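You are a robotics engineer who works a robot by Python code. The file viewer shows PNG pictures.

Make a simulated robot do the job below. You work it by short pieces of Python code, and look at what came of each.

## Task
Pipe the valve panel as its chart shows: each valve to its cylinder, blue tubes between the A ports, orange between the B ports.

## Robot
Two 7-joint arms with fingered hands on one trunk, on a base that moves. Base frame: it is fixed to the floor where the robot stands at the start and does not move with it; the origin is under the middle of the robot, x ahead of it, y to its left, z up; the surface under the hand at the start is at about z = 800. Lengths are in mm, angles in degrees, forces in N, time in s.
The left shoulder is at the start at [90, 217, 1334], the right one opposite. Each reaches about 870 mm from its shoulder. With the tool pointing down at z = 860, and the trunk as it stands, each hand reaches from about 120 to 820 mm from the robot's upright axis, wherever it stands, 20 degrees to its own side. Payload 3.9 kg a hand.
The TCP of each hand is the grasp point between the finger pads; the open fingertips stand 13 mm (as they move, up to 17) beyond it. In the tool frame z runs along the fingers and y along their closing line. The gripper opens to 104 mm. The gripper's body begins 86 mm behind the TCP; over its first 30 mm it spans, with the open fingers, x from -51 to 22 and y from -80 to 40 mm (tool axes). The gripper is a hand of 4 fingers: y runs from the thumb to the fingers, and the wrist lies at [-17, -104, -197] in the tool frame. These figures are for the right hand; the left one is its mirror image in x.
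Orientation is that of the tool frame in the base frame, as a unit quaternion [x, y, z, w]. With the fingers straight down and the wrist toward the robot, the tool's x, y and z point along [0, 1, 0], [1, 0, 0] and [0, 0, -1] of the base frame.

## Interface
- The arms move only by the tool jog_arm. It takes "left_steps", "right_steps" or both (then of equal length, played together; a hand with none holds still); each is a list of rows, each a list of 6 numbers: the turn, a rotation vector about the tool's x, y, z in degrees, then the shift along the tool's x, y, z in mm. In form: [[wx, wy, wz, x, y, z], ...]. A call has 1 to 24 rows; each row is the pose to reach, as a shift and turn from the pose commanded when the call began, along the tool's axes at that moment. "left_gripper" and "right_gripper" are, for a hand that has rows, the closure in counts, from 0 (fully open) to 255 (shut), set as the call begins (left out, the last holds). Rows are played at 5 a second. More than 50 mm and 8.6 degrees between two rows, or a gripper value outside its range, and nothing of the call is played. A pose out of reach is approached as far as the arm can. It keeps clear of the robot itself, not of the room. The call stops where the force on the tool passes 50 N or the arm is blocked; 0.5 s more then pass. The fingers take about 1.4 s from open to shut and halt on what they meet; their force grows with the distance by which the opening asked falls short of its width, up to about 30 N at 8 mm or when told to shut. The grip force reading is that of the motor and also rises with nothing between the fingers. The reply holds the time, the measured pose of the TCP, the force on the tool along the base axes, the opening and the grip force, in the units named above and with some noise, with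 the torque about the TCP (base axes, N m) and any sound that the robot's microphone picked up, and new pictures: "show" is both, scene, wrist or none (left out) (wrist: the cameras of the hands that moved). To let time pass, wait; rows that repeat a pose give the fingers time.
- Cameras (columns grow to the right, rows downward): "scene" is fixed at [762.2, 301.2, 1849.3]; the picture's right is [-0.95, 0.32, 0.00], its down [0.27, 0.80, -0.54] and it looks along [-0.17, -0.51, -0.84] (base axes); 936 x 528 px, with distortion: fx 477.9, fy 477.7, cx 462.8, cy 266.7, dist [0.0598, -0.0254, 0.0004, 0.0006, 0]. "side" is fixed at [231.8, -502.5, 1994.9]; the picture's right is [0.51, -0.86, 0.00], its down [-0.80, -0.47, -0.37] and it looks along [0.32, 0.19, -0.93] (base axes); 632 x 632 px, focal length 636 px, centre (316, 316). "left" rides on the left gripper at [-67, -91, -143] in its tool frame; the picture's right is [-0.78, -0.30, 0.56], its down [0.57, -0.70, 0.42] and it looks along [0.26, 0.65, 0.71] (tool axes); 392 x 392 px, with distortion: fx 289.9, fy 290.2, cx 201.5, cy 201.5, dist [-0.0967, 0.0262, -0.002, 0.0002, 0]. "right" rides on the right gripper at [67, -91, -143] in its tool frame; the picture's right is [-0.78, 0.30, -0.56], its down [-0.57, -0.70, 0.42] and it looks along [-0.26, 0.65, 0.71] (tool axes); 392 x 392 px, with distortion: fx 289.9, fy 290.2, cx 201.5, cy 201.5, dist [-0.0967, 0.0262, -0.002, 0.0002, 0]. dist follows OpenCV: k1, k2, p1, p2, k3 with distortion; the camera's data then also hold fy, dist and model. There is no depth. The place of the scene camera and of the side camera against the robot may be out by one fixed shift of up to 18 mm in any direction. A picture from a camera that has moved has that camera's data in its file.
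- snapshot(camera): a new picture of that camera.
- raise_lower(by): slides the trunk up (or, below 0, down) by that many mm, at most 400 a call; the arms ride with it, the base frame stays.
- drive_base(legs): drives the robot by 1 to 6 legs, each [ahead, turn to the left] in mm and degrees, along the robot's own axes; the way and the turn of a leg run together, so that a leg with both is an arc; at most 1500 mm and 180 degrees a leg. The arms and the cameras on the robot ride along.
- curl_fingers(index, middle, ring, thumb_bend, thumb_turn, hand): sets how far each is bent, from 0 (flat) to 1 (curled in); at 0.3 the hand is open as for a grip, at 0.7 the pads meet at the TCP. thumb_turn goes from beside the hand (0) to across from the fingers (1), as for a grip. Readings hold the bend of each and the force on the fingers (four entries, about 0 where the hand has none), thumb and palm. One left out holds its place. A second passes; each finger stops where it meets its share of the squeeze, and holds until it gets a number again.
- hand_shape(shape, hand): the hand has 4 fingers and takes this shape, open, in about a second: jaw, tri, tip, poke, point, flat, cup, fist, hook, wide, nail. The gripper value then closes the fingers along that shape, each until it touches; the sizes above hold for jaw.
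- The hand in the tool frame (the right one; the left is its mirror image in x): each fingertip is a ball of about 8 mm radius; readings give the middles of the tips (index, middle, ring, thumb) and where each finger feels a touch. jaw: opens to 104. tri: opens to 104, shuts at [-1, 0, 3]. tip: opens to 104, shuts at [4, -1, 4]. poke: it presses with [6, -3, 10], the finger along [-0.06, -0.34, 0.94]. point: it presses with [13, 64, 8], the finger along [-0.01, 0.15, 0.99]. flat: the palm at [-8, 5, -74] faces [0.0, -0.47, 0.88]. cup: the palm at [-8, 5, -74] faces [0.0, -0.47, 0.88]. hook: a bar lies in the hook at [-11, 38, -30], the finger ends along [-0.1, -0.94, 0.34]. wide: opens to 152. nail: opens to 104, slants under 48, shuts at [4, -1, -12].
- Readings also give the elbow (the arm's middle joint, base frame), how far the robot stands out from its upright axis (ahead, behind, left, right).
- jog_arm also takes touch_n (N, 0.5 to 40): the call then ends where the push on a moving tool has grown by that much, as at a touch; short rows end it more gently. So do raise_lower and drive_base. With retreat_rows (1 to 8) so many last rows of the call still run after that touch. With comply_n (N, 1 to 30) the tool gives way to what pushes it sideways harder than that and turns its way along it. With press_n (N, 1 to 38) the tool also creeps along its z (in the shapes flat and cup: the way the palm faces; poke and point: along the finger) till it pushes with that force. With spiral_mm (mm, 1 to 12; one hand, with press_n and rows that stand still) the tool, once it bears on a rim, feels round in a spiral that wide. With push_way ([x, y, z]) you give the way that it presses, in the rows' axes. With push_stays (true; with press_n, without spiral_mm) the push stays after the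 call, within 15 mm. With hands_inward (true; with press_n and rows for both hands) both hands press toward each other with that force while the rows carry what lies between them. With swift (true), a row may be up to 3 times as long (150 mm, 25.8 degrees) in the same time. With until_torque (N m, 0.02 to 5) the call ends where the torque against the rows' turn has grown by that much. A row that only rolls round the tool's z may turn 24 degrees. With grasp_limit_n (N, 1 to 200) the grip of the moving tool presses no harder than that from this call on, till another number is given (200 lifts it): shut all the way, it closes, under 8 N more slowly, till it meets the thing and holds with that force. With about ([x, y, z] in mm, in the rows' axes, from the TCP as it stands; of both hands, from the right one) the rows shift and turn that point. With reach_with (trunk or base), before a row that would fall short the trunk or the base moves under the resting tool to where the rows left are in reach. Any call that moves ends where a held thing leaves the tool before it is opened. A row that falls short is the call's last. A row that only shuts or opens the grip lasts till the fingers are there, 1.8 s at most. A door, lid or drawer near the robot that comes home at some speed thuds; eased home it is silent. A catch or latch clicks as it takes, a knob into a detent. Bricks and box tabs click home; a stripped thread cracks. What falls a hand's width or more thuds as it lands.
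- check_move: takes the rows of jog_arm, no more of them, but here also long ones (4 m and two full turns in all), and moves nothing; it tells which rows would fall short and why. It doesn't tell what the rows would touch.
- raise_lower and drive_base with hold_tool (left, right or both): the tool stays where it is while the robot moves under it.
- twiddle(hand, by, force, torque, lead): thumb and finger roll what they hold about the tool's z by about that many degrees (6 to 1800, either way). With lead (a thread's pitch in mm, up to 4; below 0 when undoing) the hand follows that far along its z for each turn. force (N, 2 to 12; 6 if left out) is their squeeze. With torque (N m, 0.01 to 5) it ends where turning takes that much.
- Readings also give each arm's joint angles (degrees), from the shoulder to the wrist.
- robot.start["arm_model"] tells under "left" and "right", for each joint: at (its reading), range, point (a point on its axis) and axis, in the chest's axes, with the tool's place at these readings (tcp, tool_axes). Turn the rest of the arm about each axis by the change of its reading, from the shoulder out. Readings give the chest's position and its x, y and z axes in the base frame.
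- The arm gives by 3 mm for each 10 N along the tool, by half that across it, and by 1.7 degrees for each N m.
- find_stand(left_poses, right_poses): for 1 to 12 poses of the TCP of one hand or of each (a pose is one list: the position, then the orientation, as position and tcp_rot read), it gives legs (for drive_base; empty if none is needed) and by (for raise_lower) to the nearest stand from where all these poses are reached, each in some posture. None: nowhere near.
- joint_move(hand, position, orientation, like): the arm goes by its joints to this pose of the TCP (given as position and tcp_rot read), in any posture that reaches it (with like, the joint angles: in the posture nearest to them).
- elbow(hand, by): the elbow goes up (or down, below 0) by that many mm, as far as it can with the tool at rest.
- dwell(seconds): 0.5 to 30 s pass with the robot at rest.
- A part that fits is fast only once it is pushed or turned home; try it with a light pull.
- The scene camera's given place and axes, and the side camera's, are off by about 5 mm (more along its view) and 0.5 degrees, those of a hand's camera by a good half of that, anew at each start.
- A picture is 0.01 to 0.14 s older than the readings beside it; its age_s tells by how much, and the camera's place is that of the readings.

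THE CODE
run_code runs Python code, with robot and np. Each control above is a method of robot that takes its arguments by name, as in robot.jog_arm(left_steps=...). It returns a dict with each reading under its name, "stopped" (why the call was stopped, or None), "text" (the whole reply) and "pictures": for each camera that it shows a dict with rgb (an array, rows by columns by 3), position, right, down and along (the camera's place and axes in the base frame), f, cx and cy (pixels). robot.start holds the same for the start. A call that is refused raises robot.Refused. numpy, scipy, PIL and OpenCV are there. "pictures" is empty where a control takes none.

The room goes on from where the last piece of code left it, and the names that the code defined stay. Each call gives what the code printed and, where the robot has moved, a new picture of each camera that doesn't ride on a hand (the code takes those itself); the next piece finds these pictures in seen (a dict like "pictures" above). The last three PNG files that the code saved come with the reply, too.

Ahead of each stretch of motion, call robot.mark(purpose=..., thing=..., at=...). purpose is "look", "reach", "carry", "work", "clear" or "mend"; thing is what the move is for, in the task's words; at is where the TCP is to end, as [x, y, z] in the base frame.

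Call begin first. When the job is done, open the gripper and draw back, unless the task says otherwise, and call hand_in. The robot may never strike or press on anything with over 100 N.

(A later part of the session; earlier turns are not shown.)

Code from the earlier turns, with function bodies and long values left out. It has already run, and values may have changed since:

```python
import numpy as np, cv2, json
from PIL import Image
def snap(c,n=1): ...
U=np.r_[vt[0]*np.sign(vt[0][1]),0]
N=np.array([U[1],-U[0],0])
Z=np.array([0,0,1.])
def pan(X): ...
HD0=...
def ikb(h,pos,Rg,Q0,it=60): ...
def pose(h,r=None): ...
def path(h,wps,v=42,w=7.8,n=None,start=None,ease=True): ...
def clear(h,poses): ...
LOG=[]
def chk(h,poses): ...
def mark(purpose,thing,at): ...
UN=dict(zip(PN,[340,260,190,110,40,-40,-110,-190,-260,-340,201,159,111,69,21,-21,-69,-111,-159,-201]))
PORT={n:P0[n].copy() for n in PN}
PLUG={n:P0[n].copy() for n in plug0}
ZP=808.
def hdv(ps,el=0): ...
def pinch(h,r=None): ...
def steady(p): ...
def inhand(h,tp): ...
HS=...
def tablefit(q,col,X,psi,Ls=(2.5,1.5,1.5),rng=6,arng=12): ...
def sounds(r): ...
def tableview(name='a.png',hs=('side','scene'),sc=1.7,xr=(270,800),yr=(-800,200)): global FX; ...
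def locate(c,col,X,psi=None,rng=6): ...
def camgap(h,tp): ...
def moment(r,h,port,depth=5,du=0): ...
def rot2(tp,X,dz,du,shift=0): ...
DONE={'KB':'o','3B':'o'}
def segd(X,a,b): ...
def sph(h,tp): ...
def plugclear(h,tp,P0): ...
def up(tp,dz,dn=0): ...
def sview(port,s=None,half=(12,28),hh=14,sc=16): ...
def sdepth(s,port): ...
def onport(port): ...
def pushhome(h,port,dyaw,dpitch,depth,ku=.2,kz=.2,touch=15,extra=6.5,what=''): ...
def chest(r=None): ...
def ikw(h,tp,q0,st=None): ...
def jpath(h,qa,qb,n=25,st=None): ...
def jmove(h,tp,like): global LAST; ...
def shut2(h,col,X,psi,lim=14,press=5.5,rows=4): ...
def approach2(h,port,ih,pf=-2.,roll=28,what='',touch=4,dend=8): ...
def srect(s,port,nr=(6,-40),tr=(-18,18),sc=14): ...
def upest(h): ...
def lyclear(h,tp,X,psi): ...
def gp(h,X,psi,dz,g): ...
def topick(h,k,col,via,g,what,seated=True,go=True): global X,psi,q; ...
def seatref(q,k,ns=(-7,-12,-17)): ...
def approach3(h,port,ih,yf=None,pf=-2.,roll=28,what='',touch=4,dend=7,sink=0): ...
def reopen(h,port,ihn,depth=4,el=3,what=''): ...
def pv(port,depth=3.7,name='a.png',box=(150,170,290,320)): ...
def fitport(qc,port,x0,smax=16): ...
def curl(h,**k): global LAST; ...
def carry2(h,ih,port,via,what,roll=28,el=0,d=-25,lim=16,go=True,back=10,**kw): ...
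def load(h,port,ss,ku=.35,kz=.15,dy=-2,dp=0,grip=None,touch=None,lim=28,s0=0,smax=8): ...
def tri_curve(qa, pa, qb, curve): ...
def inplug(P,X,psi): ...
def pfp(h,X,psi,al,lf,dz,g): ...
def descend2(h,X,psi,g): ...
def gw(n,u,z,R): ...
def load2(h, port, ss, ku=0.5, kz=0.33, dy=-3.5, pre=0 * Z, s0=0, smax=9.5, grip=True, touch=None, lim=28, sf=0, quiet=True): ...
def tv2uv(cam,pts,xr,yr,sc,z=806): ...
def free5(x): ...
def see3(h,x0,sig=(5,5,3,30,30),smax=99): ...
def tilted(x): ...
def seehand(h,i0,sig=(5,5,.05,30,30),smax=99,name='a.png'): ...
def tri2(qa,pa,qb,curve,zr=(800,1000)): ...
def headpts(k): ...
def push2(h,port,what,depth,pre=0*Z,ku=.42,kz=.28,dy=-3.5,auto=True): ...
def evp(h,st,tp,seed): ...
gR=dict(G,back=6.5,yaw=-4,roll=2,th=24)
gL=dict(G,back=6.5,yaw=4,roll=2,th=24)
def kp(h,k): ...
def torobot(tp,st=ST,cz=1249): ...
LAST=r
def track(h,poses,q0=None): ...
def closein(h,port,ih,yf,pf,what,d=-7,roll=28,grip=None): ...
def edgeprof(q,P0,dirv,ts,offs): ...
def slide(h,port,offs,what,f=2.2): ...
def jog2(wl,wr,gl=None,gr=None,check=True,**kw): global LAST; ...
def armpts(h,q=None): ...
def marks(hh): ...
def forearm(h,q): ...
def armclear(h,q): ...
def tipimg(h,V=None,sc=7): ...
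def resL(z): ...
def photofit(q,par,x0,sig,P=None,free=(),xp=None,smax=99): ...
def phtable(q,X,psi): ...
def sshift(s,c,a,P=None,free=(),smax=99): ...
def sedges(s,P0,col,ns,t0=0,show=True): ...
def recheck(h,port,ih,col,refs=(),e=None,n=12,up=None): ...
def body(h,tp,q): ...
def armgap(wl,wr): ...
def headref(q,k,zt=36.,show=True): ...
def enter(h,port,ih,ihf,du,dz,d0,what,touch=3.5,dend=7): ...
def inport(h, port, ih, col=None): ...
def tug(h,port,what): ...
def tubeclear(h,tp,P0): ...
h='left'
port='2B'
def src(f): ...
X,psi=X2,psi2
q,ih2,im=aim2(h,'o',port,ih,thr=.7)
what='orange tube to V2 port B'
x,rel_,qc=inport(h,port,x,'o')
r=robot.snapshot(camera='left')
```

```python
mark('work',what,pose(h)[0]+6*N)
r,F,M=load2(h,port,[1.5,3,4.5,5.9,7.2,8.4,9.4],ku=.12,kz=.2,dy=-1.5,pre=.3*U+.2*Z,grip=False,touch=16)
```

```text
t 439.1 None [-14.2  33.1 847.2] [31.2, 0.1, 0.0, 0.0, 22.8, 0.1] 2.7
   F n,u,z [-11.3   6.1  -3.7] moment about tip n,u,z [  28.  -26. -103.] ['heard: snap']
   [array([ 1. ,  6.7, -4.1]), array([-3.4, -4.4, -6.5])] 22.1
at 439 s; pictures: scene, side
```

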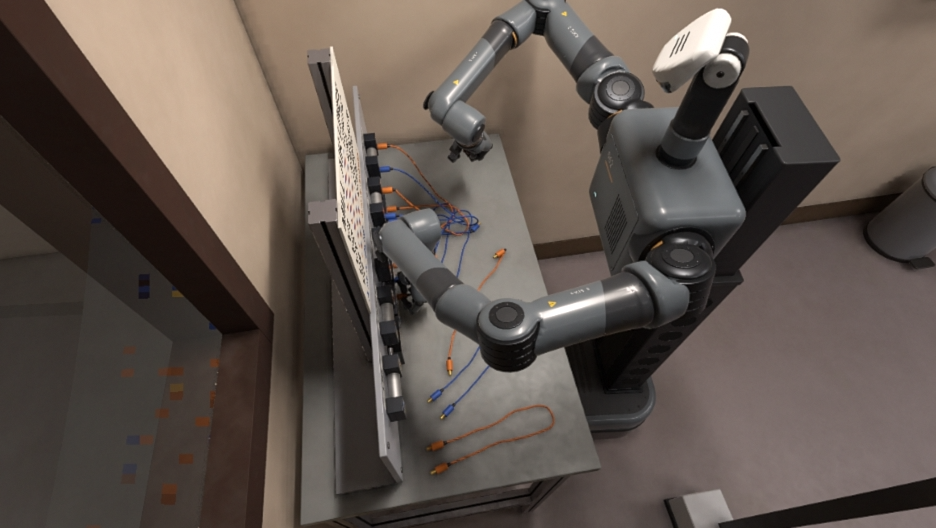

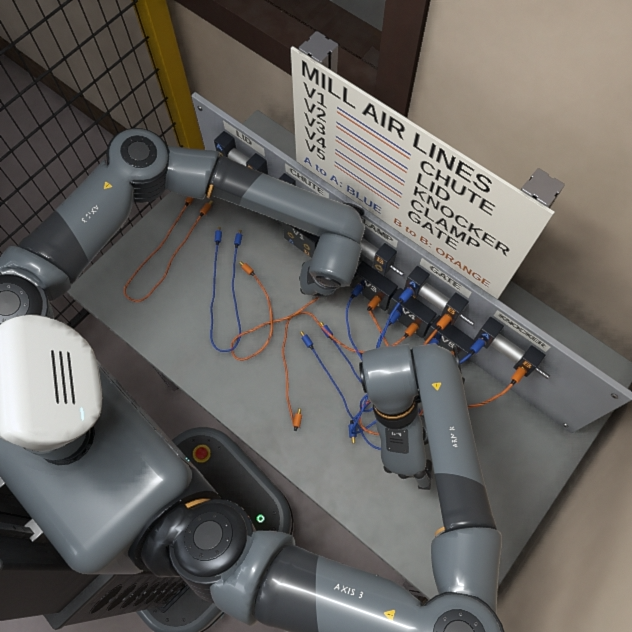

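```python
F=tug(h,port,what); DONE[port]='o'
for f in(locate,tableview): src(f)
print(PLUG,HD0)
```

```text
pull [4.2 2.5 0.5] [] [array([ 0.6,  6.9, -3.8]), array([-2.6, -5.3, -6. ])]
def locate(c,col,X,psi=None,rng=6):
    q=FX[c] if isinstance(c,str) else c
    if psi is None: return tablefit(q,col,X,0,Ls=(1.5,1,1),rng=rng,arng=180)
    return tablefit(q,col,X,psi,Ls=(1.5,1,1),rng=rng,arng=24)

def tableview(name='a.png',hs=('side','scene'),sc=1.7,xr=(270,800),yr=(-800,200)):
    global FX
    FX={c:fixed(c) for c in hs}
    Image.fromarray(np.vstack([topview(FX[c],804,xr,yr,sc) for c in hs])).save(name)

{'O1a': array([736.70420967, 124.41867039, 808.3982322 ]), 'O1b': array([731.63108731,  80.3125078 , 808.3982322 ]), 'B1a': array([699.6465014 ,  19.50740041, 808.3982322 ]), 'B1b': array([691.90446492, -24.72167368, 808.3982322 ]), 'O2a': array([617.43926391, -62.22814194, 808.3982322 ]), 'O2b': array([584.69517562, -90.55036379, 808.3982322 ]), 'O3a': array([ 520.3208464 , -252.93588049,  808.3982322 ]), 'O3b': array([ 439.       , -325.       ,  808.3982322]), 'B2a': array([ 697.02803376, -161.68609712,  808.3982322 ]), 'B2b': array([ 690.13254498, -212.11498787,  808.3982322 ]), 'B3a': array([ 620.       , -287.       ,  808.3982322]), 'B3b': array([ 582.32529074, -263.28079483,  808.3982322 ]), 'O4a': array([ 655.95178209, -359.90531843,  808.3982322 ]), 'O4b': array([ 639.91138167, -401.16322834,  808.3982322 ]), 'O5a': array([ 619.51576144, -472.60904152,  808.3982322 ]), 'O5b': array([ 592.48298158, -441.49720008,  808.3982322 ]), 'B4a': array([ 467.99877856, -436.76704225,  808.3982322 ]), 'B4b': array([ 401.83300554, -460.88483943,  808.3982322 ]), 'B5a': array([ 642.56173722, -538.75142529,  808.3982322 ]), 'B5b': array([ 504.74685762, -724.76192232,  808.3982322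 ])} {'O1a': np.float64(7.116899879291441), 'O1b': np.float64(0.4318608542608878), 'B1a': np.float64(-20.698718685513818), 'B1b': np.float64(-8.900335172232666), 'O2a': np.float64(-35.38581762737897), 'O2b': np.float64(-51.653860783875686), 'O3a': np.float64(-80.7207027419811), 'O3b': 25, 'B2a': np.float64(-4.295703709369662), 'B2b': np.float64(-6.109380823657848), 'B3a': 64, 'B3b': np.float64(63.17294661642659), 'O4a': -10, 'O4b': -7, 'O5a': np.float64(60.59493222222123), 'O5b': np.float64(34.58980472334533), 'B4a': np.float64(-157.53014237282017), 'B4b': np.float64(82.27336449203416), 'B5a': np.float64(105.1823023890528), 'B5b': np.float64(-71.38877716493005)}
at 440 s; pictures: scene, side
```

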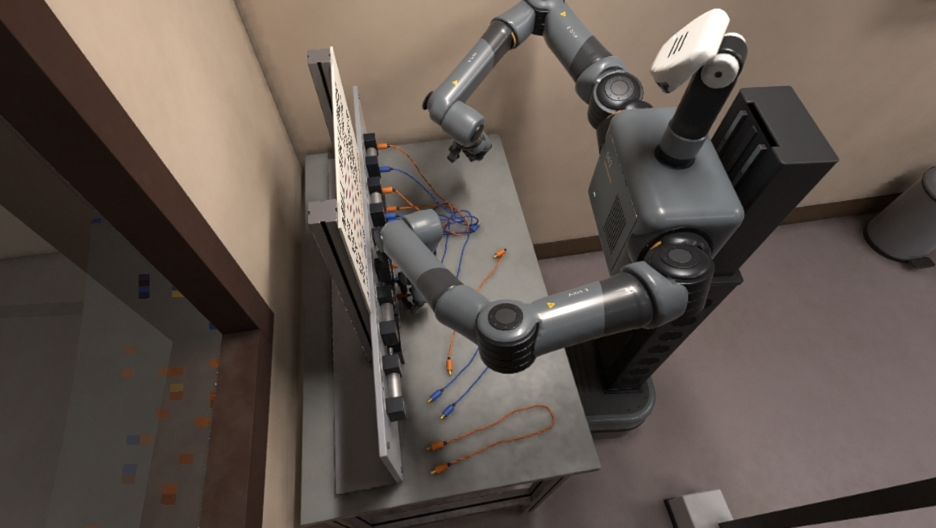

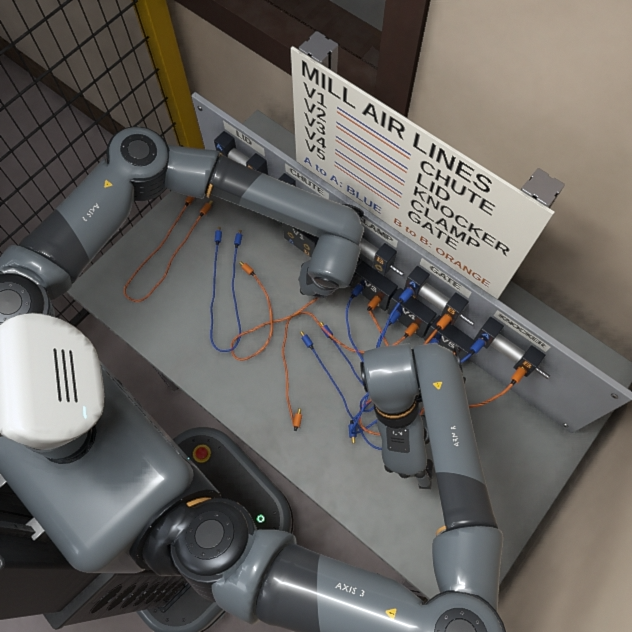

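```python
tableview(sc=1.9,xr=(330,800),yr=(-560,220))
```

```text
at 440 s; pictures: a.png
```

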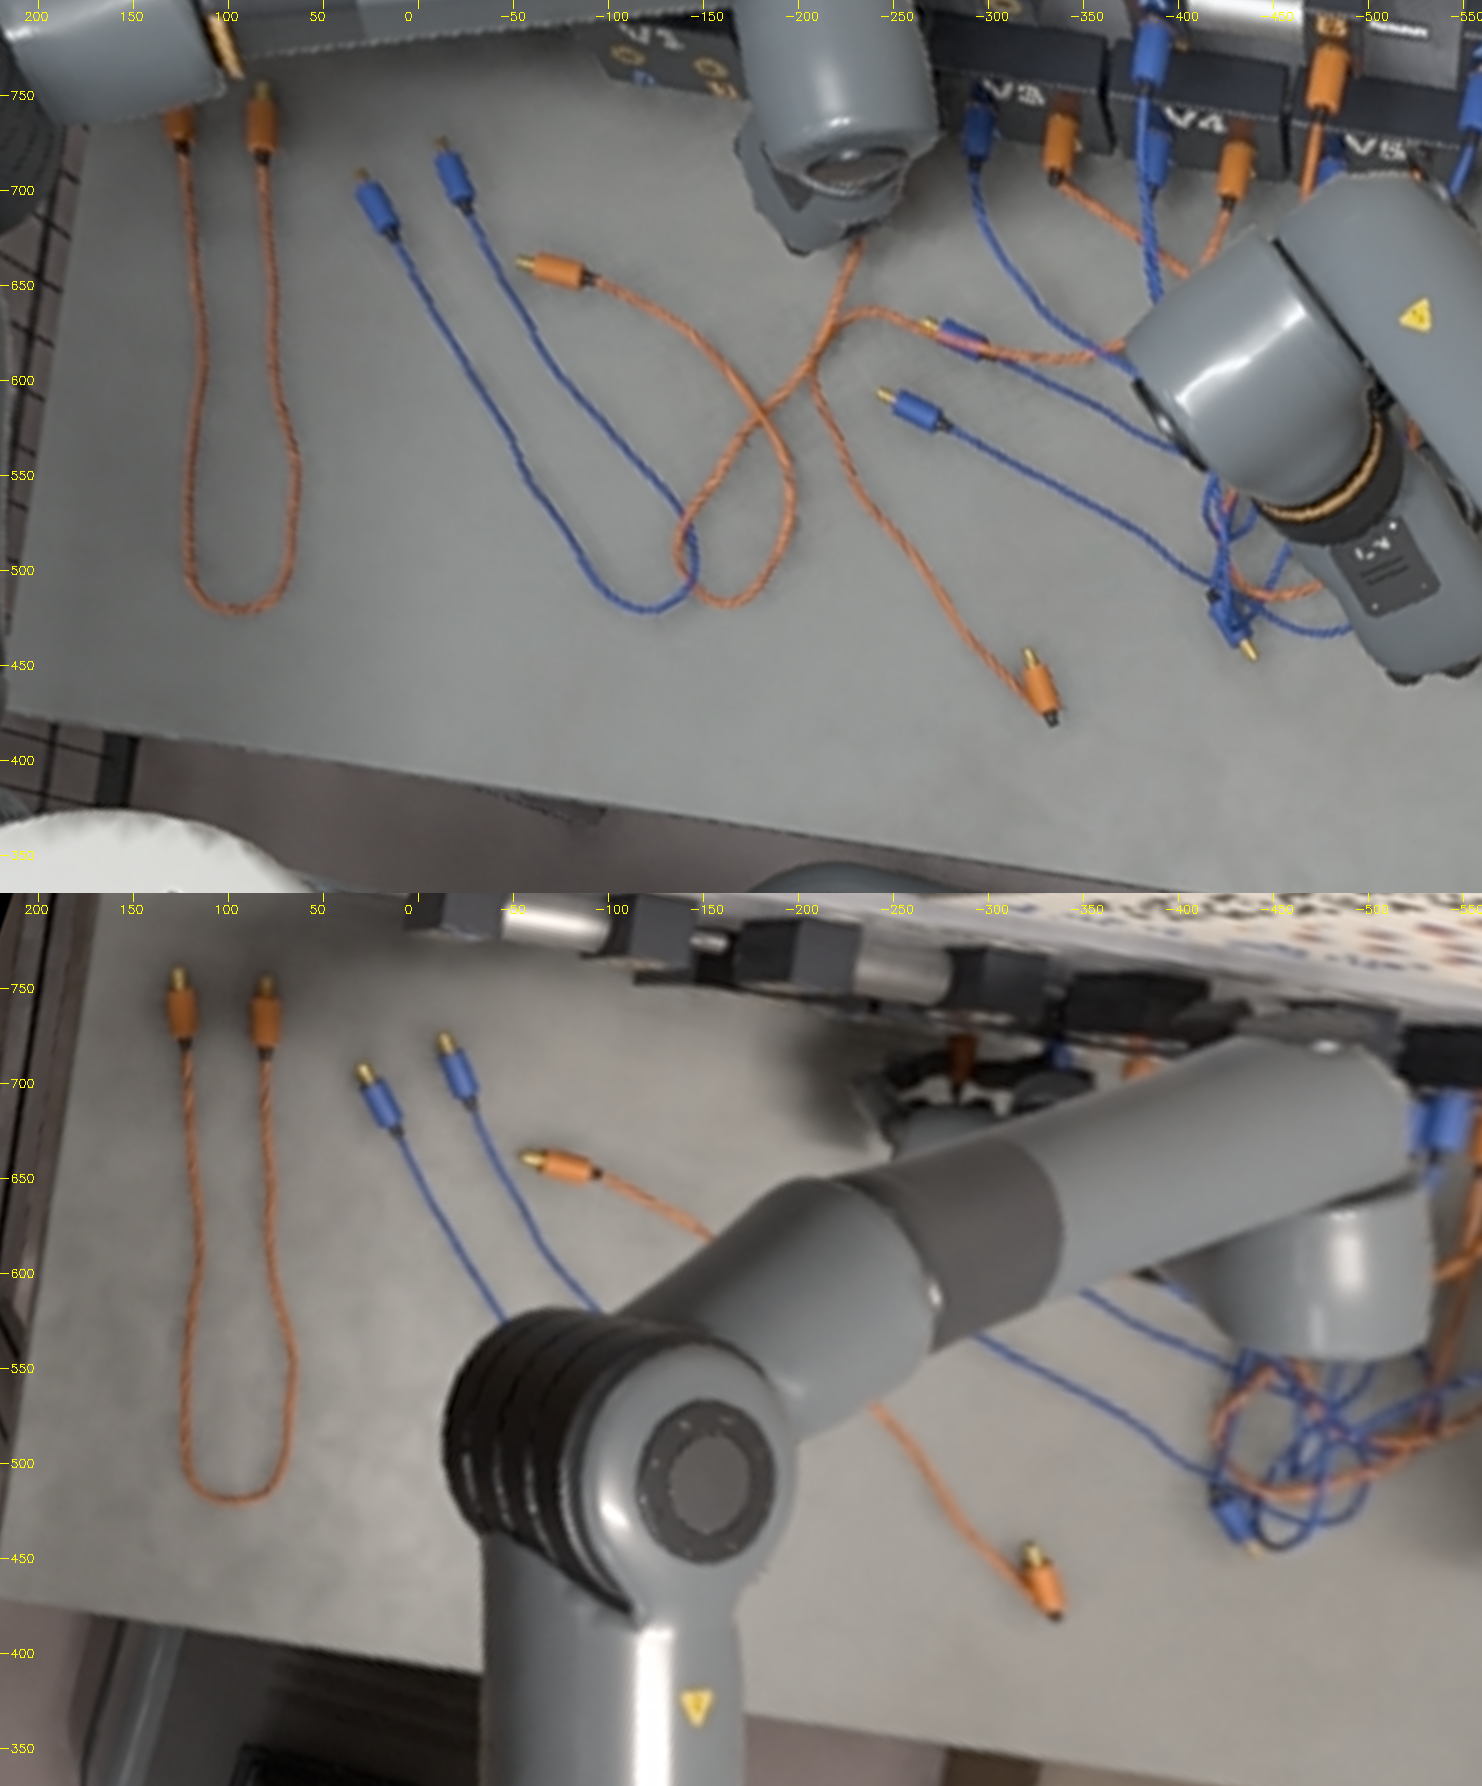

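```python
for k,col,X0,ps in(('B1b','b',(707,-20),22),('B1a','b',(692,20),30),('O2a','o',(658,-75),78),('O1b','o',(733,81),0),('O1a','o',(737,124),5),('O3b','o',(438,-327),20),('B3b','b',(584,-262),63)):
    print(k); out=[locate(c,col,np.r_[X0,ZP],ps) for c in(('side','scene') if k not in('B3b','O1a') else ('side',) if k=='B3b' else ('scene',))]
    PLUG[k]=np.mean([o[0] for o in out],0); HD0[k]=np.mean([o[1] for o in out])
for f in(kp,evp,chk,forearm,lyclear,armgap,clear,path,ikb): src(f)
```

```text
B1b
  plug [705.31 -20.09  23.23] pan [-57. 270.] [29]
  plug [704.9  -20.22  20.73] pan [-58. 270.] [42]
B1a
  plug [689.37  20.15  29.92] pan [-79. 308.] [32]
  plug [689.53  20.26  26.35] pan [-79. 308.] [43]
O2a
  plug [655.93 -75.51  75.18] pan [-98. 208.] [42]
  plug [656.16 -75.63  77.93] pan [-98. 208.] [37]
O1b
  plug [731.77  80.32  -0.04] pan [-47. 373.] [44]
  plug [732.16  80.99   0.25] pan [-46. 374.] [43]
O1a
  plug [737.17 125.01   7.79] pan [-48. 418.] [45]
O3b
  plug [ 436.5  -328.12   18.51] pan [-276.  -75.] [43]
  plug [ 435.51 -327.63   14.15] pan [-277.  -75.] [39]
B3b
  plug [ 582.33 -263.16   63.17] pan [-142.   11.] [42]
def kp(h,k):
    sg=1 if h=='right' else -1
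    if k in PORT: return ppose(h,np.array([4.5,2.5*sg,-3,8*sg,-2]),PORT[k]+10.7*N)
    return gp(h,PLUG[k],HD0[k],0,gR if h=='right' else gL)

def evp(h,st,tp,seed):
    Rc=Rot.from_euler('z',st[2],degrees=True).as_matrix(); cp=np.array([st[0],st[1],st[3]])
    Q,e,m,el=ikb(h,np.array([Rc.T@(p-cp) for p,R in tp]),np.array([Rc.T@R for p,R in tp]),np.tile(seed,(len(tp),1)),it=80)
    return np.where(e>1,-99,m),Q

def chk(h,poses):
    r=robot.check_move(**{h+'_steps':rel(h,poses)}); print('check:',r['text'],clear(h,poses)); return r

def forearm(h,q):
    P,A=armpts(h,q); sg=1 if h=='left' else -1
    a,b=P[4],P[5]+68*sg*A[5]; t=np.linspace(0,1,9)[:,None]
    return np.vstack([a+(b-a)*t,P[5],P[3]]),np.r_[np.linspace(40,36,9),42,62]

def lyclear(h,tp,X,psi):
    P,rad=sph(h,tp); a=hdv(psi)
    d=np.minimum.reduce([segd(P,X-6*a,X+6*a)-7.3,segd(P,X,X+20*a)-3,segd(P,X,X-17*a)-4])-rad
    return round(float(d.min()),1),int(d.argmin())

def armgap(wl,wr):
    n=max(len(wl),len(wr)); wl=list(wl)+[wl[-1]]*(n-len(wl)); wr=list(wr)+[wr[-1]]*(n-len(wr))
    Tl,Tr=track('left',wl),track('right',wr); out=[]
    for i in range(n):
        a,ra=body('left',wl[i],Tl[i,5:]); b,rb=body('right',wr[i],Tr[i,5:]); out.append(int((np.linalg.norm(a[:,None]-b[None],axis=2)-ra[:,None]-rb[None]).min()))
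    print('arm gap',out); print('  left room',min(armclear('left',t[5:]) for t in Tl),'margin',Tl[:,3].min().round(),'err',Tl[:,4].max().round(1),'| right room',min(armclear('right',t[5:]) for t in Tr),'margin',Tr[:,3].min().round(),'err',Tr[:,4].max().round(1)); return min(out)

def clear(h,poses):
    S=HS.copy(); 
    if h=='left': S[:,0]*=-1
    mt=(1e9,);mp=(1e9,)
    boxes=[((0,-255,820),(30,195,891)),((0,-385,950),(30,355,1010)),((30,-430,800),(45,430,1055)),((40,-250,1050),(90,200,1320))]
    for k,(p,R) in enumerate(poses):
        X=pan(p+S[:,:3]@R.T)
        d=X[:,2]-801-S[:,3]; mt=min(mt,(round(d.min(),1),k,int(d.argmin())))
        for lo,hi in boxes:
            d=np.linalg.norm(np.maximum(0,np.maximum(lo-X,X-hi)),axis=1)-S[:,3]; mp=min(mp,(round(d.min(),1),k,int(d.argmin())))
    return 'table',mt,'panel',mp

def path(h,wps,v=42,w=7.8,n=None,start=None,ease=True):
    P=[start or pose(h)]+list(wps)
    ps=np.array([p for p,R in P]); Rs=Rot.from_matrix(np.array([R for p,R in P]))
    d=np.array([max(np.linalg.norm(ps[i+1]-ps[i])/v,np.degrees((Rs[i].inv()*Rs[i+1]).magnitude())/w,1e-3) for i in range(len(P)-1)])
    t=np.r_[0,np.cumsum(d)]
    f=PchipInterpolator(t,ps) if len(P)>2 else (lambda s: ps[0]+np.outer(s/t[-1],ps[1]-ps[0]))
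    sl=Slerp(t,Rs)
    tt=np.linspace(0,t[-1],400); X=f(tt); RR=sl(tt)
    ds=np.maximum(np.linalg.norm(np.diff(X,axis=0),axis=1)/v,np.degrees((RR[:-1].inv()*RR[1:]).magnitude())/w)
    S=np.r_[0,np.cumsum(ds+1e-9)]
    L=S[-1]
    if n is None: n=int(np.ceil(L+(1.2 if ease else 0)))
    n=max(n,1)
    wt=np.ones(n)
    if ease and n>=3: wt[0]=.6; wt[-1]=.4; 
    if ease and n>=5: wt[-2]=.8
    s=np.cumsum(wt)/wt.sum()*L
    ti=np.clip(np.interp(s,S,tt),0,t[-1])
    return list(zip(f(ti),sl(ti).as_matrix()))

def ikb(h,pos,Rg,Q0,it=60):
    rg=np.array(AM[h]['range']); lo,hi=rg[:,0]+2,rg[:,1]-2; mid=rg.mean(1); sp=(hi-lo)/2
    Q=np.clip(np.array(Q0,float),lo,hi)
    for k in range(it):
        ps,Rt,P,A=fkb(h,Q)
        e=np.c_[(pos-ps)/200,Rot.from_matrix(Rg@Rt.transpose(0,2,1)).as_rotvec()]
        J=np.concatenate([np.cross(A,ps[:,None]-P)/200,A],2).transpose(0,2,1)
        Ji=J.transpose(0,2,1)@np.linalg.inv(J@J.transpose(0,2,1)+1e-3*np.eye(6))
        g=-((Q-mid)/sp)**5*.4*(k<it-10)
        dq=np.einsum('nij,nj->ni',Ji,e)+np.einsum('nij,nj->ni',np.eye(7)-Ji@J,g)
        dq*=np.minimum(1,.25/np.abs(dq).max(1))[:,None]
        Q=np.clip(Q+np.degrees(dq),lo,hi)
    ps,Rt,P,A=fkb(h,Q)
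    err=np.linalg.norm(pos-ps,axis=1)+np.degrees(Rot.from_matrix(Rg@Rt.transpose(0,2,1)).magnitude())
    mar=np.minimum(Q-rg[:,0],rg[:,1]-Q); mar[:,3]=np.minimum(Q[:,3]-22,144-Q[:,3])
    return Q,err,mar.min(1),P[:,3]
at 440 s; pictures: none, as the robot has not moved
```

```python
def evalpick(h,k,yaws,roll=4,th=24,ps=None,q0=None):
    for y in yaws:
        g_=dict(gL if h=='left' else gR,yaw=y,roll=roll,th=th); tg=gp(h,PLUG[k],HD0[k] if ps is None else ps,0,g_)
        w=path(h,[up(tg,60),tg]); T=track(h,w,q0); t=T[-1]
        print(h,k,'hand heading',round((HD0[k] if ps is None else ps)+y),'margin',t[3].round(),'err',t[4].round(1),'elbow',t[:3].round(),'arm',armclear(h,t[5:]),'hand',clear(h,[tg])[3][0],'cam',camgap(h,tg)[1:4:2],t[5:].round())
evalpick('left','B1b',[4,-4,-10,-16,-22,-28])
evalpick('left','B1a',[4,-4,-10,-16,-22,-28])
evalpick('left','O1b',[4,-4,-10]); evalpick('left','O1a',[4,-4,-10])
evalpick('right','B1b',[-4]); evalpick('right','B1a',[-4]); evalpick('right','O2a',[-4,-14]); evalpick('right','O1b',[-4]); evalpick('right','O1a',[-4])
```

```text
left B1b hand heading 26 margin 20.0 err 0.0 elbow [-210.  399. 1161.] arm (-28, 'heads') hand -12.0 cam (np.float64(15.4), np.float64(960.0)) [  77.   54.  -98.   88. -100.   95.   23.]
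left B1b hand heading 18 margin 22.0 err 0.0 elbow [-212.  405. 1167.] arm (-13, 'heads') hand -5.2 cam (np.float64(6.5), np.float64(960.0)) [  78.   56. -100.   92. -104.   93.   19.]
left B1b hand heading 12 margin 23.0 err 0.0 elbow [-215.  409. 1171.] arm (-1, 'heads') hand 1.4 cam (np.float64(-1.1), np.float64(960.0)) [  79.   57. -100.   95. -107.   92.   15.]
left B1b hand heading 6 margin 25.0 err 0.0 elbow [-217.  414. 1176.] arm (10, 'heads') hand 8.6 cam (np.float64(-9.4), np.float64(960.0)) [  79.   58. -101.   98. -110.   90.   12.]
left B1b hand heading 0 margin 26.0 err 0.0 elbow [-221.  420. 1180.] arm (21, 'heads') hand 16.3 cam (np.float64(-16.9), np.float64(960.0)) [  80.   60. -102.  101. -113.   89.    9.]
left B1b hand heading -6 margin 28.0 err 0.0 elbow [-225.  426. 1184.] arm (32, 'heads') hand 24.4 cam (np.float64(-24.6), np.float64(960.0)) [  80.   61. -103.  104. -116.   87.    5.]
left B1a hand heading 32 margin 21.0 err 0.0 elbow [-226.  428. 1166.] arm (-18, 'heads') hand 2.8 cam (np.float64(0.1), np.float64(960.0)) [ 76.  61. -99.  92. -99.  94.  26.]
left B1a hand heading 24 margin 22.0 err 0.0 elbow [-229.  432. 1171.] arm (-3, 'heads') hand 9.8 cam (np.float64(-7.7), np.float64(960.0)) [  76.   62. -100.   96. -103.   93.   22.]
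left B1a hand heading 18 margin 23.0 err 0.0 elbow [-232.  436. 1175.] arm (8, 'heads') hand 15.8 cam (np.float64(-14.5), np.float64(960.0)) [  77.   63. -101.   99. -106.   92.   19.]
left B1a hand heading 12 margin 25.0 err 0.0 elbow [-235.  440. 1179.] arm (20, 'heads') hand 22.5 cam (np.float64(-22.1), np.float64(960.0)) [  78.   64. -101.  102. -109.   90.   16.]
left B1a hand heading 6 margin 26.0 err 0.0 elbow [-239.  445. 1183.] arm (31, 'heads') hand 29.7 cam (np.float64(-30.4), np.float64(960.0)) [  78.   66. -102.  105. -112.   89.   12.]
left B1a hand heading 0 margin 28.0 err 0.0 elbow [-243.  450. 1187.] arm (42, 'heads') hand 37.3 cam (np.float64(-38.0), np.float64(960.0)) [  78.   67. -103.  107. -116.   87.    9.]
left O1b hand heading 4 margin 32.0 err 0.0 elbow [-267.  475. 1192.] arm (9, 'heads') hand 0.6 cam (np.float64(-1.6), np.float64(960.0)) [  76.   74. -102.  101. -116.   83.    0.]
left O1b hand heading -4 margin 35.0 err 0.0 elbow [-276.  483. 1198.] arm (24, 'heads') hand 11.1 cam (np.float64(-11.5), np.float64(960.0)) [  77.   77. -103.  104. -120.   80.   -4.]
left O1b hand heading -10 margin 37.0 err 0.0 elbow [-283.  489. 1201.] arm (34, 'heads') hand 19.4 cam (np.float64(-19.5), np.float64(960.0)) [  77.   79. -103.  107. -123.   77.   -8.]
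left O1a hand heading 12 margin 33.0 err 0.0 elbow [-281.  487. 1194.] arm (0, 'heads') hand -7.3 cam (np.float64(7.6), np.float64(960.0)) [  75.   77. -102.   97. -113.   82.    0.]
left O1a hand heading 4 margin 36.0 err 0.0 elbow [-290.  494. 1199.] arm (15, 'heads') hand 2.4 cam (np.float64(-3.4), np.float64(960.0)) [  75.   80. -102.  101. -117.   79.   -4.]
left O1a hand heading -2 margin 38.0 err 0.0 elbow [-297.  500. 1203.] arm (25, 'heads') hand 10.3 cam (np.float64(-10.8), np.float64(960.0)) [  75.   82. -103.  103. -120.   77.   -8.]
right B1b hand heading 18 margin 1.0 err 98.9 elbow [-286.    1. 1117.] arm (28, 'heads') hand 53.6 cam (np.float64(-62.4), np.float64(960.0)) [  90.  -21.  -91.   23. -118.   85.  -28.]
right B1a hand heading 24 margin 2.0 err 95.5 elbow [-286.    2. 1119.] arm (62, 'heads') hand 88.1 cam (np.float64(-91.3), np.float64(960.0)) [  90.  -21.  -89.   30. -121.   86.  -28.]
right O2a hand heading 73 margin 34.0 err 0.0 elbow [-225. -150. 1157.] arm (117, 'heads') hand 48.1 cam (np.float64(-155.8), np.float64(960.0)) [  90.   13.  -97.   85. -130.   60.  -49.]
right O2a hand heading 63 margin 32.0 err 0.0 elbow [-227. -130. 1157.] arm (125, 'heads') hand 52.5 cam (np.float64(-147.7), np.float64(960.0)) [  91.    9.  -97.   82. -128.   67.  -40.]
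right O1b hand heading -4 margin -4.0 err 241.1 elbow [-269.  -16. 1146.] arm (-15, 'chart') hand 57.0 cam (np.float64(-24.6), np.float64(960.0)) [  88.  -21.   -0.   18. -162.   98.  -17.]
right O1a hand heading 4 margin -4.0 err 290.2 elbow [-269.  -12. 1162.] arm (-12, 'chart') hand 72.2 cam (np.float64(-36.0), np.float64(960.0)) [  92.  -21.    3.   18. -162.   94.  -22.]
at 440 s; pictures: none, as the robot has not moved
```

```python
for th in(24,28,32,36):
    tg=gp('left',PLUG['B1b'],HD0['B1b'],0,dict(gL,th=th,roll=4))
    P,rad=sph('left',tg); d=P[:,2]-801.4-rad; o=np.argsort(d)[:7]; print('th',th,'lowest',[(int(i),round(d[i],1)) for i in o])
    evalpick('left','B1b',[0,-6,-10,-14],th=th)
print(HS.round(0))
```

```text
th 24 lowest [(0, np.float64(-2.5)), (4, np.float64(0.4)), (1, np.float64(2.0)), (10, np.float64(2.3)), (8, np.float64(6.4)), (11, np.float64(6.9)), (9, np.float64(8.8))]
left B1b hand heading 22 margin 21.0 err 0.0 elbow [-211.  402. 1164.] arm (-20, 'heads') hand -9.4 cam (np.float64(11.2), np.float64(960.0)) [  78.   55.  -99.   90. -102.   94.   21.]
left B1b hand heading 16 margin 22.0 err 0.0 elbow [-213.  406. 1168.] arm (-9, 'heads') hand -3.1 cam (np.float64(4.0), np.float64(960.0)) [  78.   56. -100.   93. -105.   93.   18.]
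left B1b hand heading 12 margin 23.0 err 0.0 elbow [-215.  409. 1171.] arm (-1, 'heads') hand 1.4 cam (np.float64(-1.1), np.float64(960.0)) [  79.   57. -100.   95. -107.   92.   15.]
left B1b hand heading 8 margin 24.0 err 0.0 elbow [-216.  412. 1174.] arm (6, 'heads') hand 6.2 cam (np.float64(-6.6), np.float64(960.0)) [  79.   58. -101.   97. -109.   91.   13.]
th 28 lowest [(0, np.float64(-2.5)), (10, np.float64(-1.1)), (4, np.float64(0.4)), (1, np.float64(1.6)), (11, np.float64(3.9)), (8, np.float64(4.4)), (9, np.float64(7.2))]
left B1b hand heading 22 margin 21.0 err 0.0 elbow [-209.  398. 1164.] arm (-12, 'heads') hand 0.8 cam (np.float64(1.0), np.float64(962.0)) [  78.   54. -100.   91. -104.   94.   25.]
left B1b hand heading 16 margin 22.0 err 0.0 elbow [-211.  403. 1168.] arm (0, 'heads') hand 7.7 cam (np.float64(-6.6), np.float64(962.0)) [  79.   55. -101.   94. -107.   93.   22.]
left B1b hand heading 12 margin 23.0 err 0.0 elbow [-213.  406. 1171.] arm (8, 'heads') hand 12.5 cam (np.float64(-12.1), np.float64(962.0)) [  79.   56. -101.   97. -110.   92.   20.]
left B1b hand heading 8 margin 24.0 err 0.0 elbow [-215.  410. 1174.] arm (16, 'heads') hand 17.5 cam (np.float64(-17.8), np.float64(962.0)) [  79.   57. -102.   99. -112.   91.   18.]
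th 32 lowest [(10, np.float64(-4.4)), (0, np.float64(-2.5)), (4, np.float64(0.5)), (11, np.float64(0.9)), (1, np.float64(1.2)), (8, np.float64(2.4)), (9, np.float64(5.6))]
left B1b hand heading 22 margin 20.0 err 0.0 elbow [-206.  393. 1163.] arm (-4, 'heads') hand 11.1 cam (np.float64(-9.1), np.float64(963.0)) [  78.   53. -101.   92. -107.   95.   29.]
left B1b hand heading 16 margin 22.0 err 0.0 elbow [-209.  399. 1167.] arm (9, 'heads') hand 18.5 cam (np.float64(-17.4), np.float64(963.0)) [  79.   55. -101.   96. -110.   93.   26.]
left B1b hand heading 12 margin 23.0 err 0.0 elbow [-211.  403. 1170.] arm (18, 'heads') hand 23.6 cam (np.float64(-23.1), np.float64(963.0)) [  79.   56. -102.   98. -112.   92.   25.]
left B1b hand heading 8 margin 24.0 err 0.0 elbow [-213.  407. 1173.] arm (26, 'heads') hand 28.9 cam (np.float64(-29.1), np.float64(963.0)) [  80.   57. -103.  100. -115.   91.   23.]
th 36 lowest [(10, np.float64(-7.8)), (0, np.float64(-2.6)), (11, np.float64(-2.1)), (8, np.float64(0.4)), (4, np.float64(0.5)), (1, np.float64(0.8)), (9, np.float64(3.9))]
left B1b hand heading 22 margin 20.0 err 0.0 elbow [-204.  388. 1161.] arm (4, 'heads') hand 21.2 cam (np.float64(-19.3), np.float64(962.0)) [  79.   52. -102.   93. -109.   95.   34.]
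left B1b hand heading 16 margin 21.0 err 0.0 elbow [-207.  394. 1166.] arm (18, 'heads') hand 29.2 cam (np.float64(-28.1), np.float64(962.0)) [  79.   53. -102.   96. -113.   94.   31.]
left B1b hand heading 12 margin 22.0 err 0.0 elbow [-209.  398. 1169.] arm (27, 'heads') hand 34.7 cam (np.float64(-34.2), np.float64(962.0)) [  79.   55. -103.   99. -115.   93.   29.]
left B1b hand heading 8 margin 23.0 err 0.0 elbow [-211.  403. 1172.] arm (36, 'heads') hand 40.2 cam (np.float64(-40.5), np.float64(962.0)) [  80.   56. -103.  101. -117.   92.   27.]
[[   8.   17.  -12.    8.]
 [   9.   29.  -19.    9.]
 [  10.   40.  -42.   10.]
 [  11.   25.  -82.   13.]
 [   1.  -20.  -13.    8.]
 [   0.  -44.  -27.   11.]
 [   0.  -52.  -58.   14.]
 [   0.  -45.  -90.   22.]
 [ -11.   28.  -32.    9.]
 [ -11.    2.  -31.    9.]
 [ -32.   26.  -36.    9.]
 [ -31.    0.  -37.    9.]
 [ -36.   20.  -84.   14.]
 [  -5.    0. -100.   25.]
 [ -28.    0. -100.   23.]
 [ -15.  -35. -122.   36.]
 [ -17.  -70. -153.   40.]
 [ -17. -104. -197.   52.]
 [  70.  -98. -151.   12.]
 [  73. -106. -160.   12.]
 [  45.  -95. -160.    9.]]
at 440 s; pictures: none, as the robot has not moved
```

```python
def room(h,w):
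    T=track(h,w); print('  arm',[armclear(h,t[5:])[0] for t in T],'hand',[int(clear(h,[x])[3][0]) for x in w],'margin',T[:,3].min().round(),'err',T[:,4].max().round(1))
def P3(n,u,z): return PORT['3A']+n*N+(u-UN['3A'])*U+(z-PORT['3A'][2])*Z
h='left'; g=dict(gL,yaw=7-HD0['B1b'],roll=5,side=-.9,th=25,back=5.2)
w=topick(h,'B1b','b',[(P3(-62,130,885),.35)],g,'blue tube plug for V2 A',go=False); room(h,w)
print([plugclear(h,x,PORT['2B']) for x in w[:7]])
```

```text
13
check: every row is in reach
left fingertips at the last pose, as now bent (base frame): [[697.0, -12.0, 823.0], [666.0, -29.0, 859.0], [647.0, -38.0, 859.0], [692.0, -35.0, 823.0]] ('table', (np.float64(11.5), 12, 0), 'panel', (np.float64(-2.3), 0, 5))
  arm [13, 14, 22, 39, 49, 61, 63, 61, 57, 48, 31, 13, 10] hand [-2, -1, 6, 21, 33, 47, 52, 53, 49, 38, 21, 9, 9] margin 22.0 err 0.0
[(np.float64(1.7), 9), (np.float64(2.0), 0), (np.float64(5.6), 0), (np.float64(17.9), 0), (np.float64(31.2), 4), (np.float64(53.8), 4), (np.float64(75.0), 5)]
at 440 s; pictures: scene, side
```

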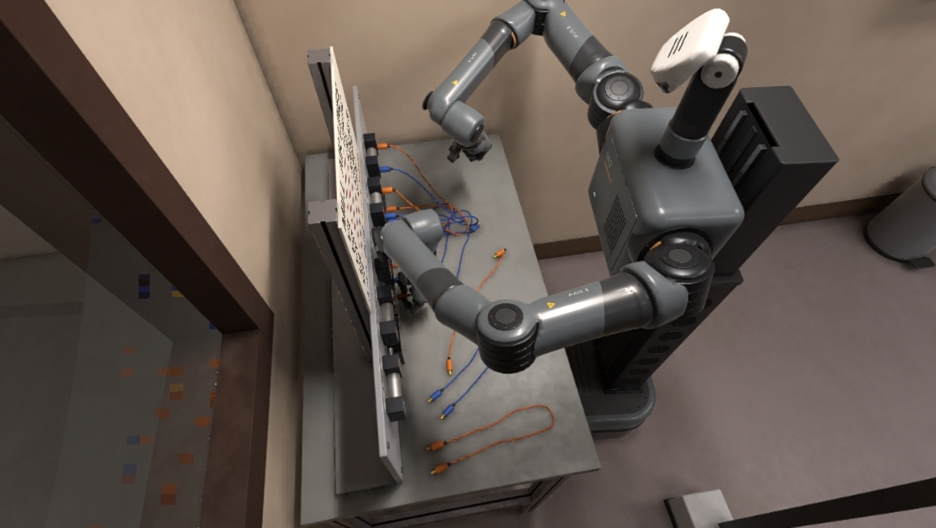

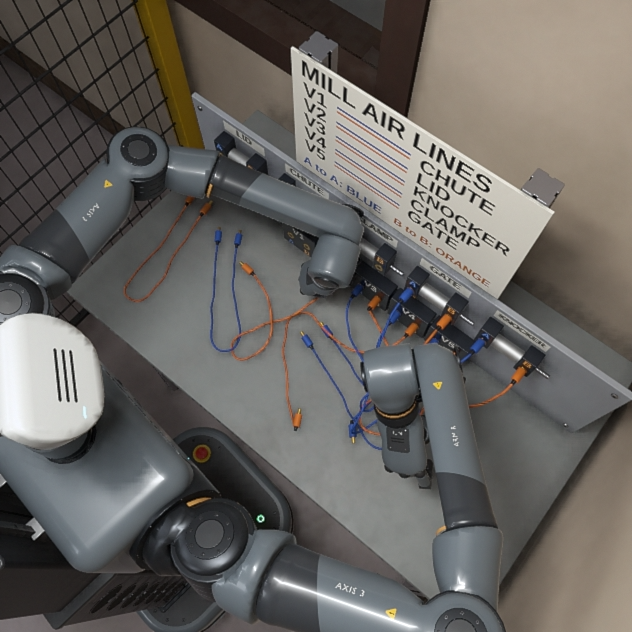

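```python
topick(h,'B1b','b',[(P3(-62,130,885),.35)],g,'blue tube plug for V2 A')
X,psi=phtable(q,X,psi)
print(armclear(h,LAST['left_joint angles']),camgap(h,pose(h)))
```

```text
13
check: every row is in reach
left fingertips at the last pose, as now bent (base frame): [[697.0, -12.0, 823.0], [666.0, -29.0, 859.0], [647.0, -38.0, 859.0], [692.0, -35.0, 823.0]] ('table', (np.float64(11.5), 12, 0), 'panel', (np.float64(-2.3), 0, 5))
t=443.2 stop=None left pos=[700.4 -23.1 810.7] pan=[-61.9 266.5 810.7] F=[0.2, -0.7, 0.5] T=[-0.01, -0.03, 0.0] w=22.9 gf=0.0 ff=[0.1, 0.1, 0.1, 0.1, 0.0, 0.0]
   tips [-8.5, 17.7, -12.4] [-0.9, -20.3, -12.8] q [79.8, 60.2, -99.4, 99.7, -109.4, 91.5, 12.8] chest z 1157.7
   extra {"left joints allow a turn about the tool's z of": [100.0, -360.0]}
  no rings
  plug [704.38 -22.02  23.21] pan [-58. 268.] [18]
pinch off [ 0.9  0.5 15.9]
  photo [704.46 -21.92  19.3 ] 1.8
(11, 'heads') ('cam n max', np.float64(-10.0), 'z', np.float64(978.0), np.float64(1012.0), 'u', np.float64(200.0))
at 443 s; pictures: scene, side, a.png
```

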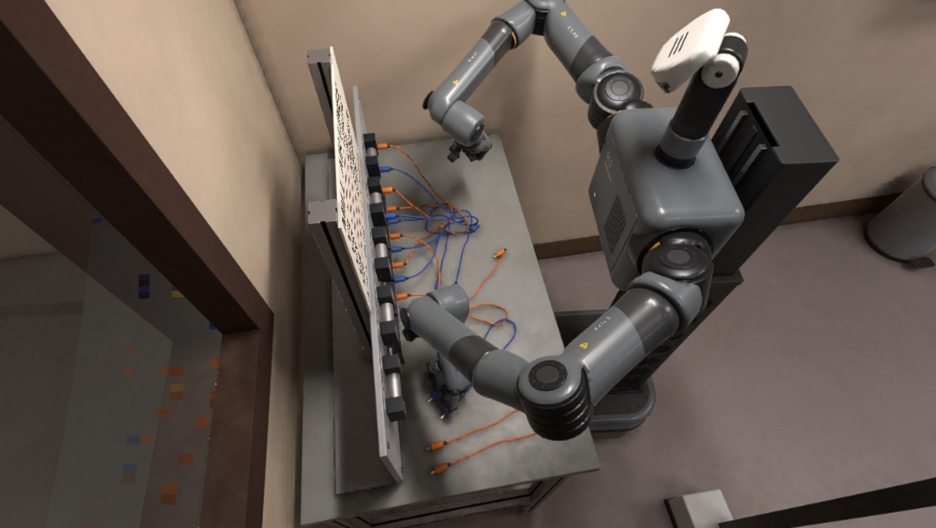

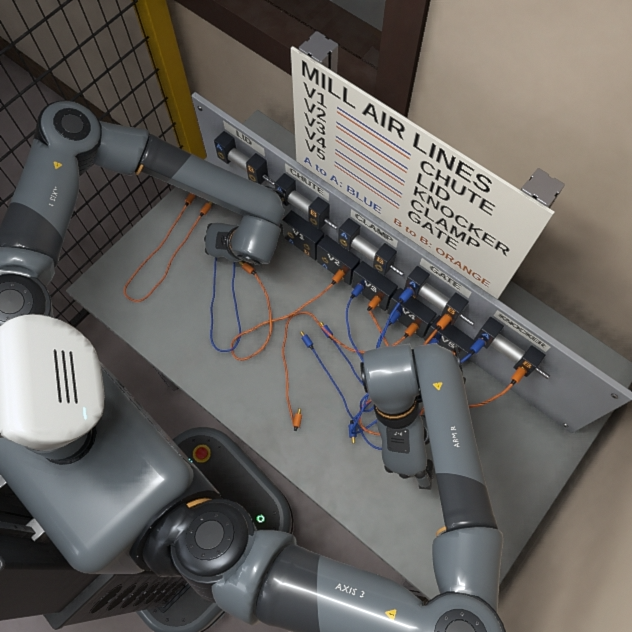

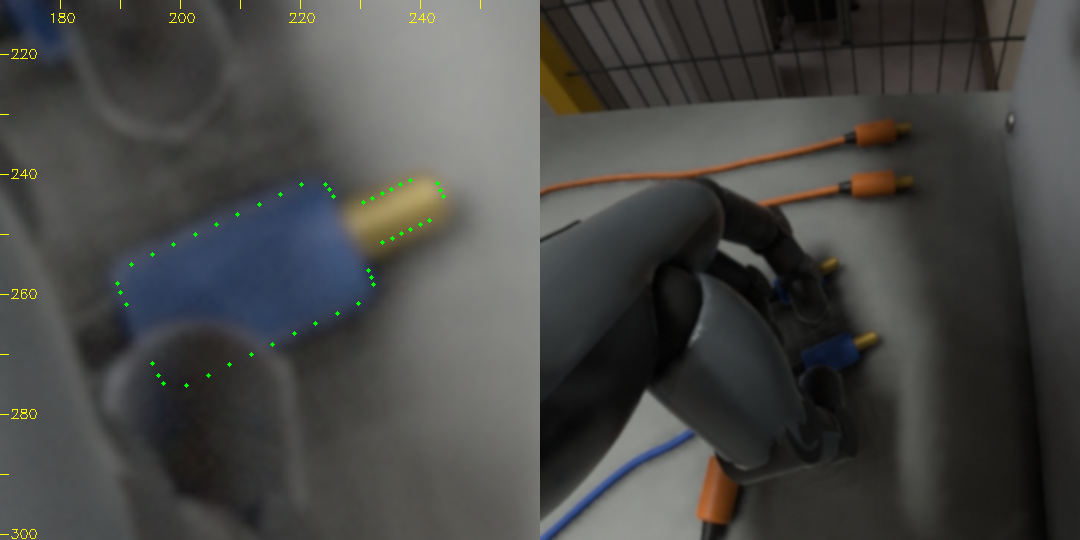

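```python
psi=21.; g['yaw']=7-psi; tg=gp(h,X,psi,0,g)
cl=[lyclear(h,tg,PLUG[k],HD0[k]) for k in('B1a','O2a')]; print(cl)
if min(c[0] for c in cl)>0:
    r=descend2(h,X,psi,g)
    if pinch(h)[2]-ZP<3.3:
        q,ih,im=shut2(h,'b',X,psi-6,lim=16)
        x,pf,P,rms=photofit(q,inhand(h,q['tp']),ih,[5,5,.05,30,.5]); print(x.round(2),rms)
        Image.fromarray(np.hstack([im,cv2.resize(q['rgb'],(540,540))])).save('a.png')
```

```text
[(-2.6, 1), (10.5, 11)]
at 443 s; pictures: none, as the robot has not moved
```

```python
for rl,sd in((5,-.9),(3,-1.6),(3,-2.2),(2,-2.2)):
    g_=dict(g,roll=rl,side=sd); tg=gp(h,X,psi,1,g_); P,rad=sph(h,tg)
    print(rl,sd,lyclear(h,tg,PLUG['B1a'],HD0['B1a']),'own',[round(float(segd(P[i:i+1],X-9*hdv(psi),X+9*hdv(psi))[0]-7-8),1) for i in(0,4)],armclear(h,track(h,[tg])[0,5:]),P[1].round(1),rad[1])
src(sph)
Xa,pa=tablefit(q,'b',PLUG['B1a'],HD0['B1a'],rng=4.5,arng=6)
print(np.array(LAST['left_fingertips']))
```

```text
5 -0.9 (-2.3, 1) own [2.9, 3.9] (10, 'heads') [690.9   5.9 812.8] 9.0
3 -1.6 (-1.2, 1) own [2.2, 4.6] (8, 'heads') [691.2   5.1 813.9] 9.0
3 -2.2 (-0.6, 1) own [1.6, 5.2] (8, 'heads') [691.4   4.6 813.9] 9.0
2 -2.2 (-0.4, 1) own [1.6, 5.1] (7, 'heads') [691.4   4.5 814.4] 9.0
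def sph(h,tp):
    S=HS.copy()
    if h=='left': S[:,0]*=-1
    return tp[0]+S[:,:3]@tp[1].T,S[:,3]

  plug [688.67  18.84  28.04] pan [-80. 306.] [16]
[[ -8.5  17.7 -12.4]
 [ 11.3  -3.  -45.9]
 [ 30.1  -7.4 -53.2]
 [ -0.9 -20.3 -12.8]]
at 443 s; pictures: none, as the robot has not moved
```

```python
g.update(roll=4,side=-1.8)
r=descend2(h,X,psi,g)
if pinch(h)[2]-ZP<3.3:
    q,ih,im=shut2(h,'b',X,psi-6,lim=16)
    x,pf,P,rms=photofit(q,inhand(h,q['tp']),ih,[5,5,.05,30,.5]); print(x.round(2),rms)
    Image.fromarray(np.hstack([im,cv2.resize(q['rgb'],(540,540))])).save('a.png')
```

```text
t=444.9 stop=stopped in row 6 (left hand): the force on the tool changed by as much as was asked; the commanded pose now lies on the row's line, as far along as the tool got left pos=[699.1 -25.3 795.7] pan=[-62.8 264.1 795.7] F=[-1.5, 0.4, 1.2] T=[0.04, -0.01, 0.01] w=22.8 gf=0.1 ff=[1.1, 0.0, 0.0, 0.0, 0.0, 0.0]
   tips [-9.2, 16.8, -11.3] [-0.9, -20.3, -12.8] q [78.5, 58.0, -100.0, 97.8, -110.3, 91.3, 13.5] chest z 1157.8
   extra {'left_touch': [[-4.3, 20.9, -5.1], None, None, None], "left joints allow a turn about the tool's z of": [100.0, -330.0], 'stopped in row 6 (left hand)': "the force on the tool changed by as much as was asked; the commanded pose now lies on the row's line, as far along as the tool got"}
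   pinch height 0.5 off [-1.7 -0.3] [[-4.3, 20.9, -5.1], None, None, None]
t=447.3 stop=None left pos=[698.7 -24.  795.5] pan=[-63.4 265.3 795.5] F=[0.1, -0.2, 5.8] T=[0.04, 0.02, 0.03] w=8.7 gf=16.2 ff=[16.9, 0.0, 0.1, 0.1, 14.6, 0.1]
   tips [-8.2, 8.9, -12.3] [1.0, -12.8, -14.9] q [78.4, 57.9, -100.0, 97.7, -110.5, 91.2, 13.6] chest z 1157.9
   extra {'left_mean force': [0.05, 1.07, 5.66], 'left_touch': [[-5.8, 5.3, -9.6], None, None, [-0.5, -8.7, -12.0]], 'right_mean force': [0.02, 0.24, -0.01], "left joints allow a turn about the tool's z of": [100.0, -330.0]}
  plug [703.1  -24.22   1.16] pan [-59. 266.] [20]
  gripped [ 4.73 -0.75  0.09 -5.73 -0.29] [array([ 0.7,  7.5, -2.3]), array([-2.2, -7.4, -1.5])]
[ 5.38 -1.6   0.09 -5.14  0.62] 2.646454674964792
at 447 s; pictures: scene, side, a.png
```

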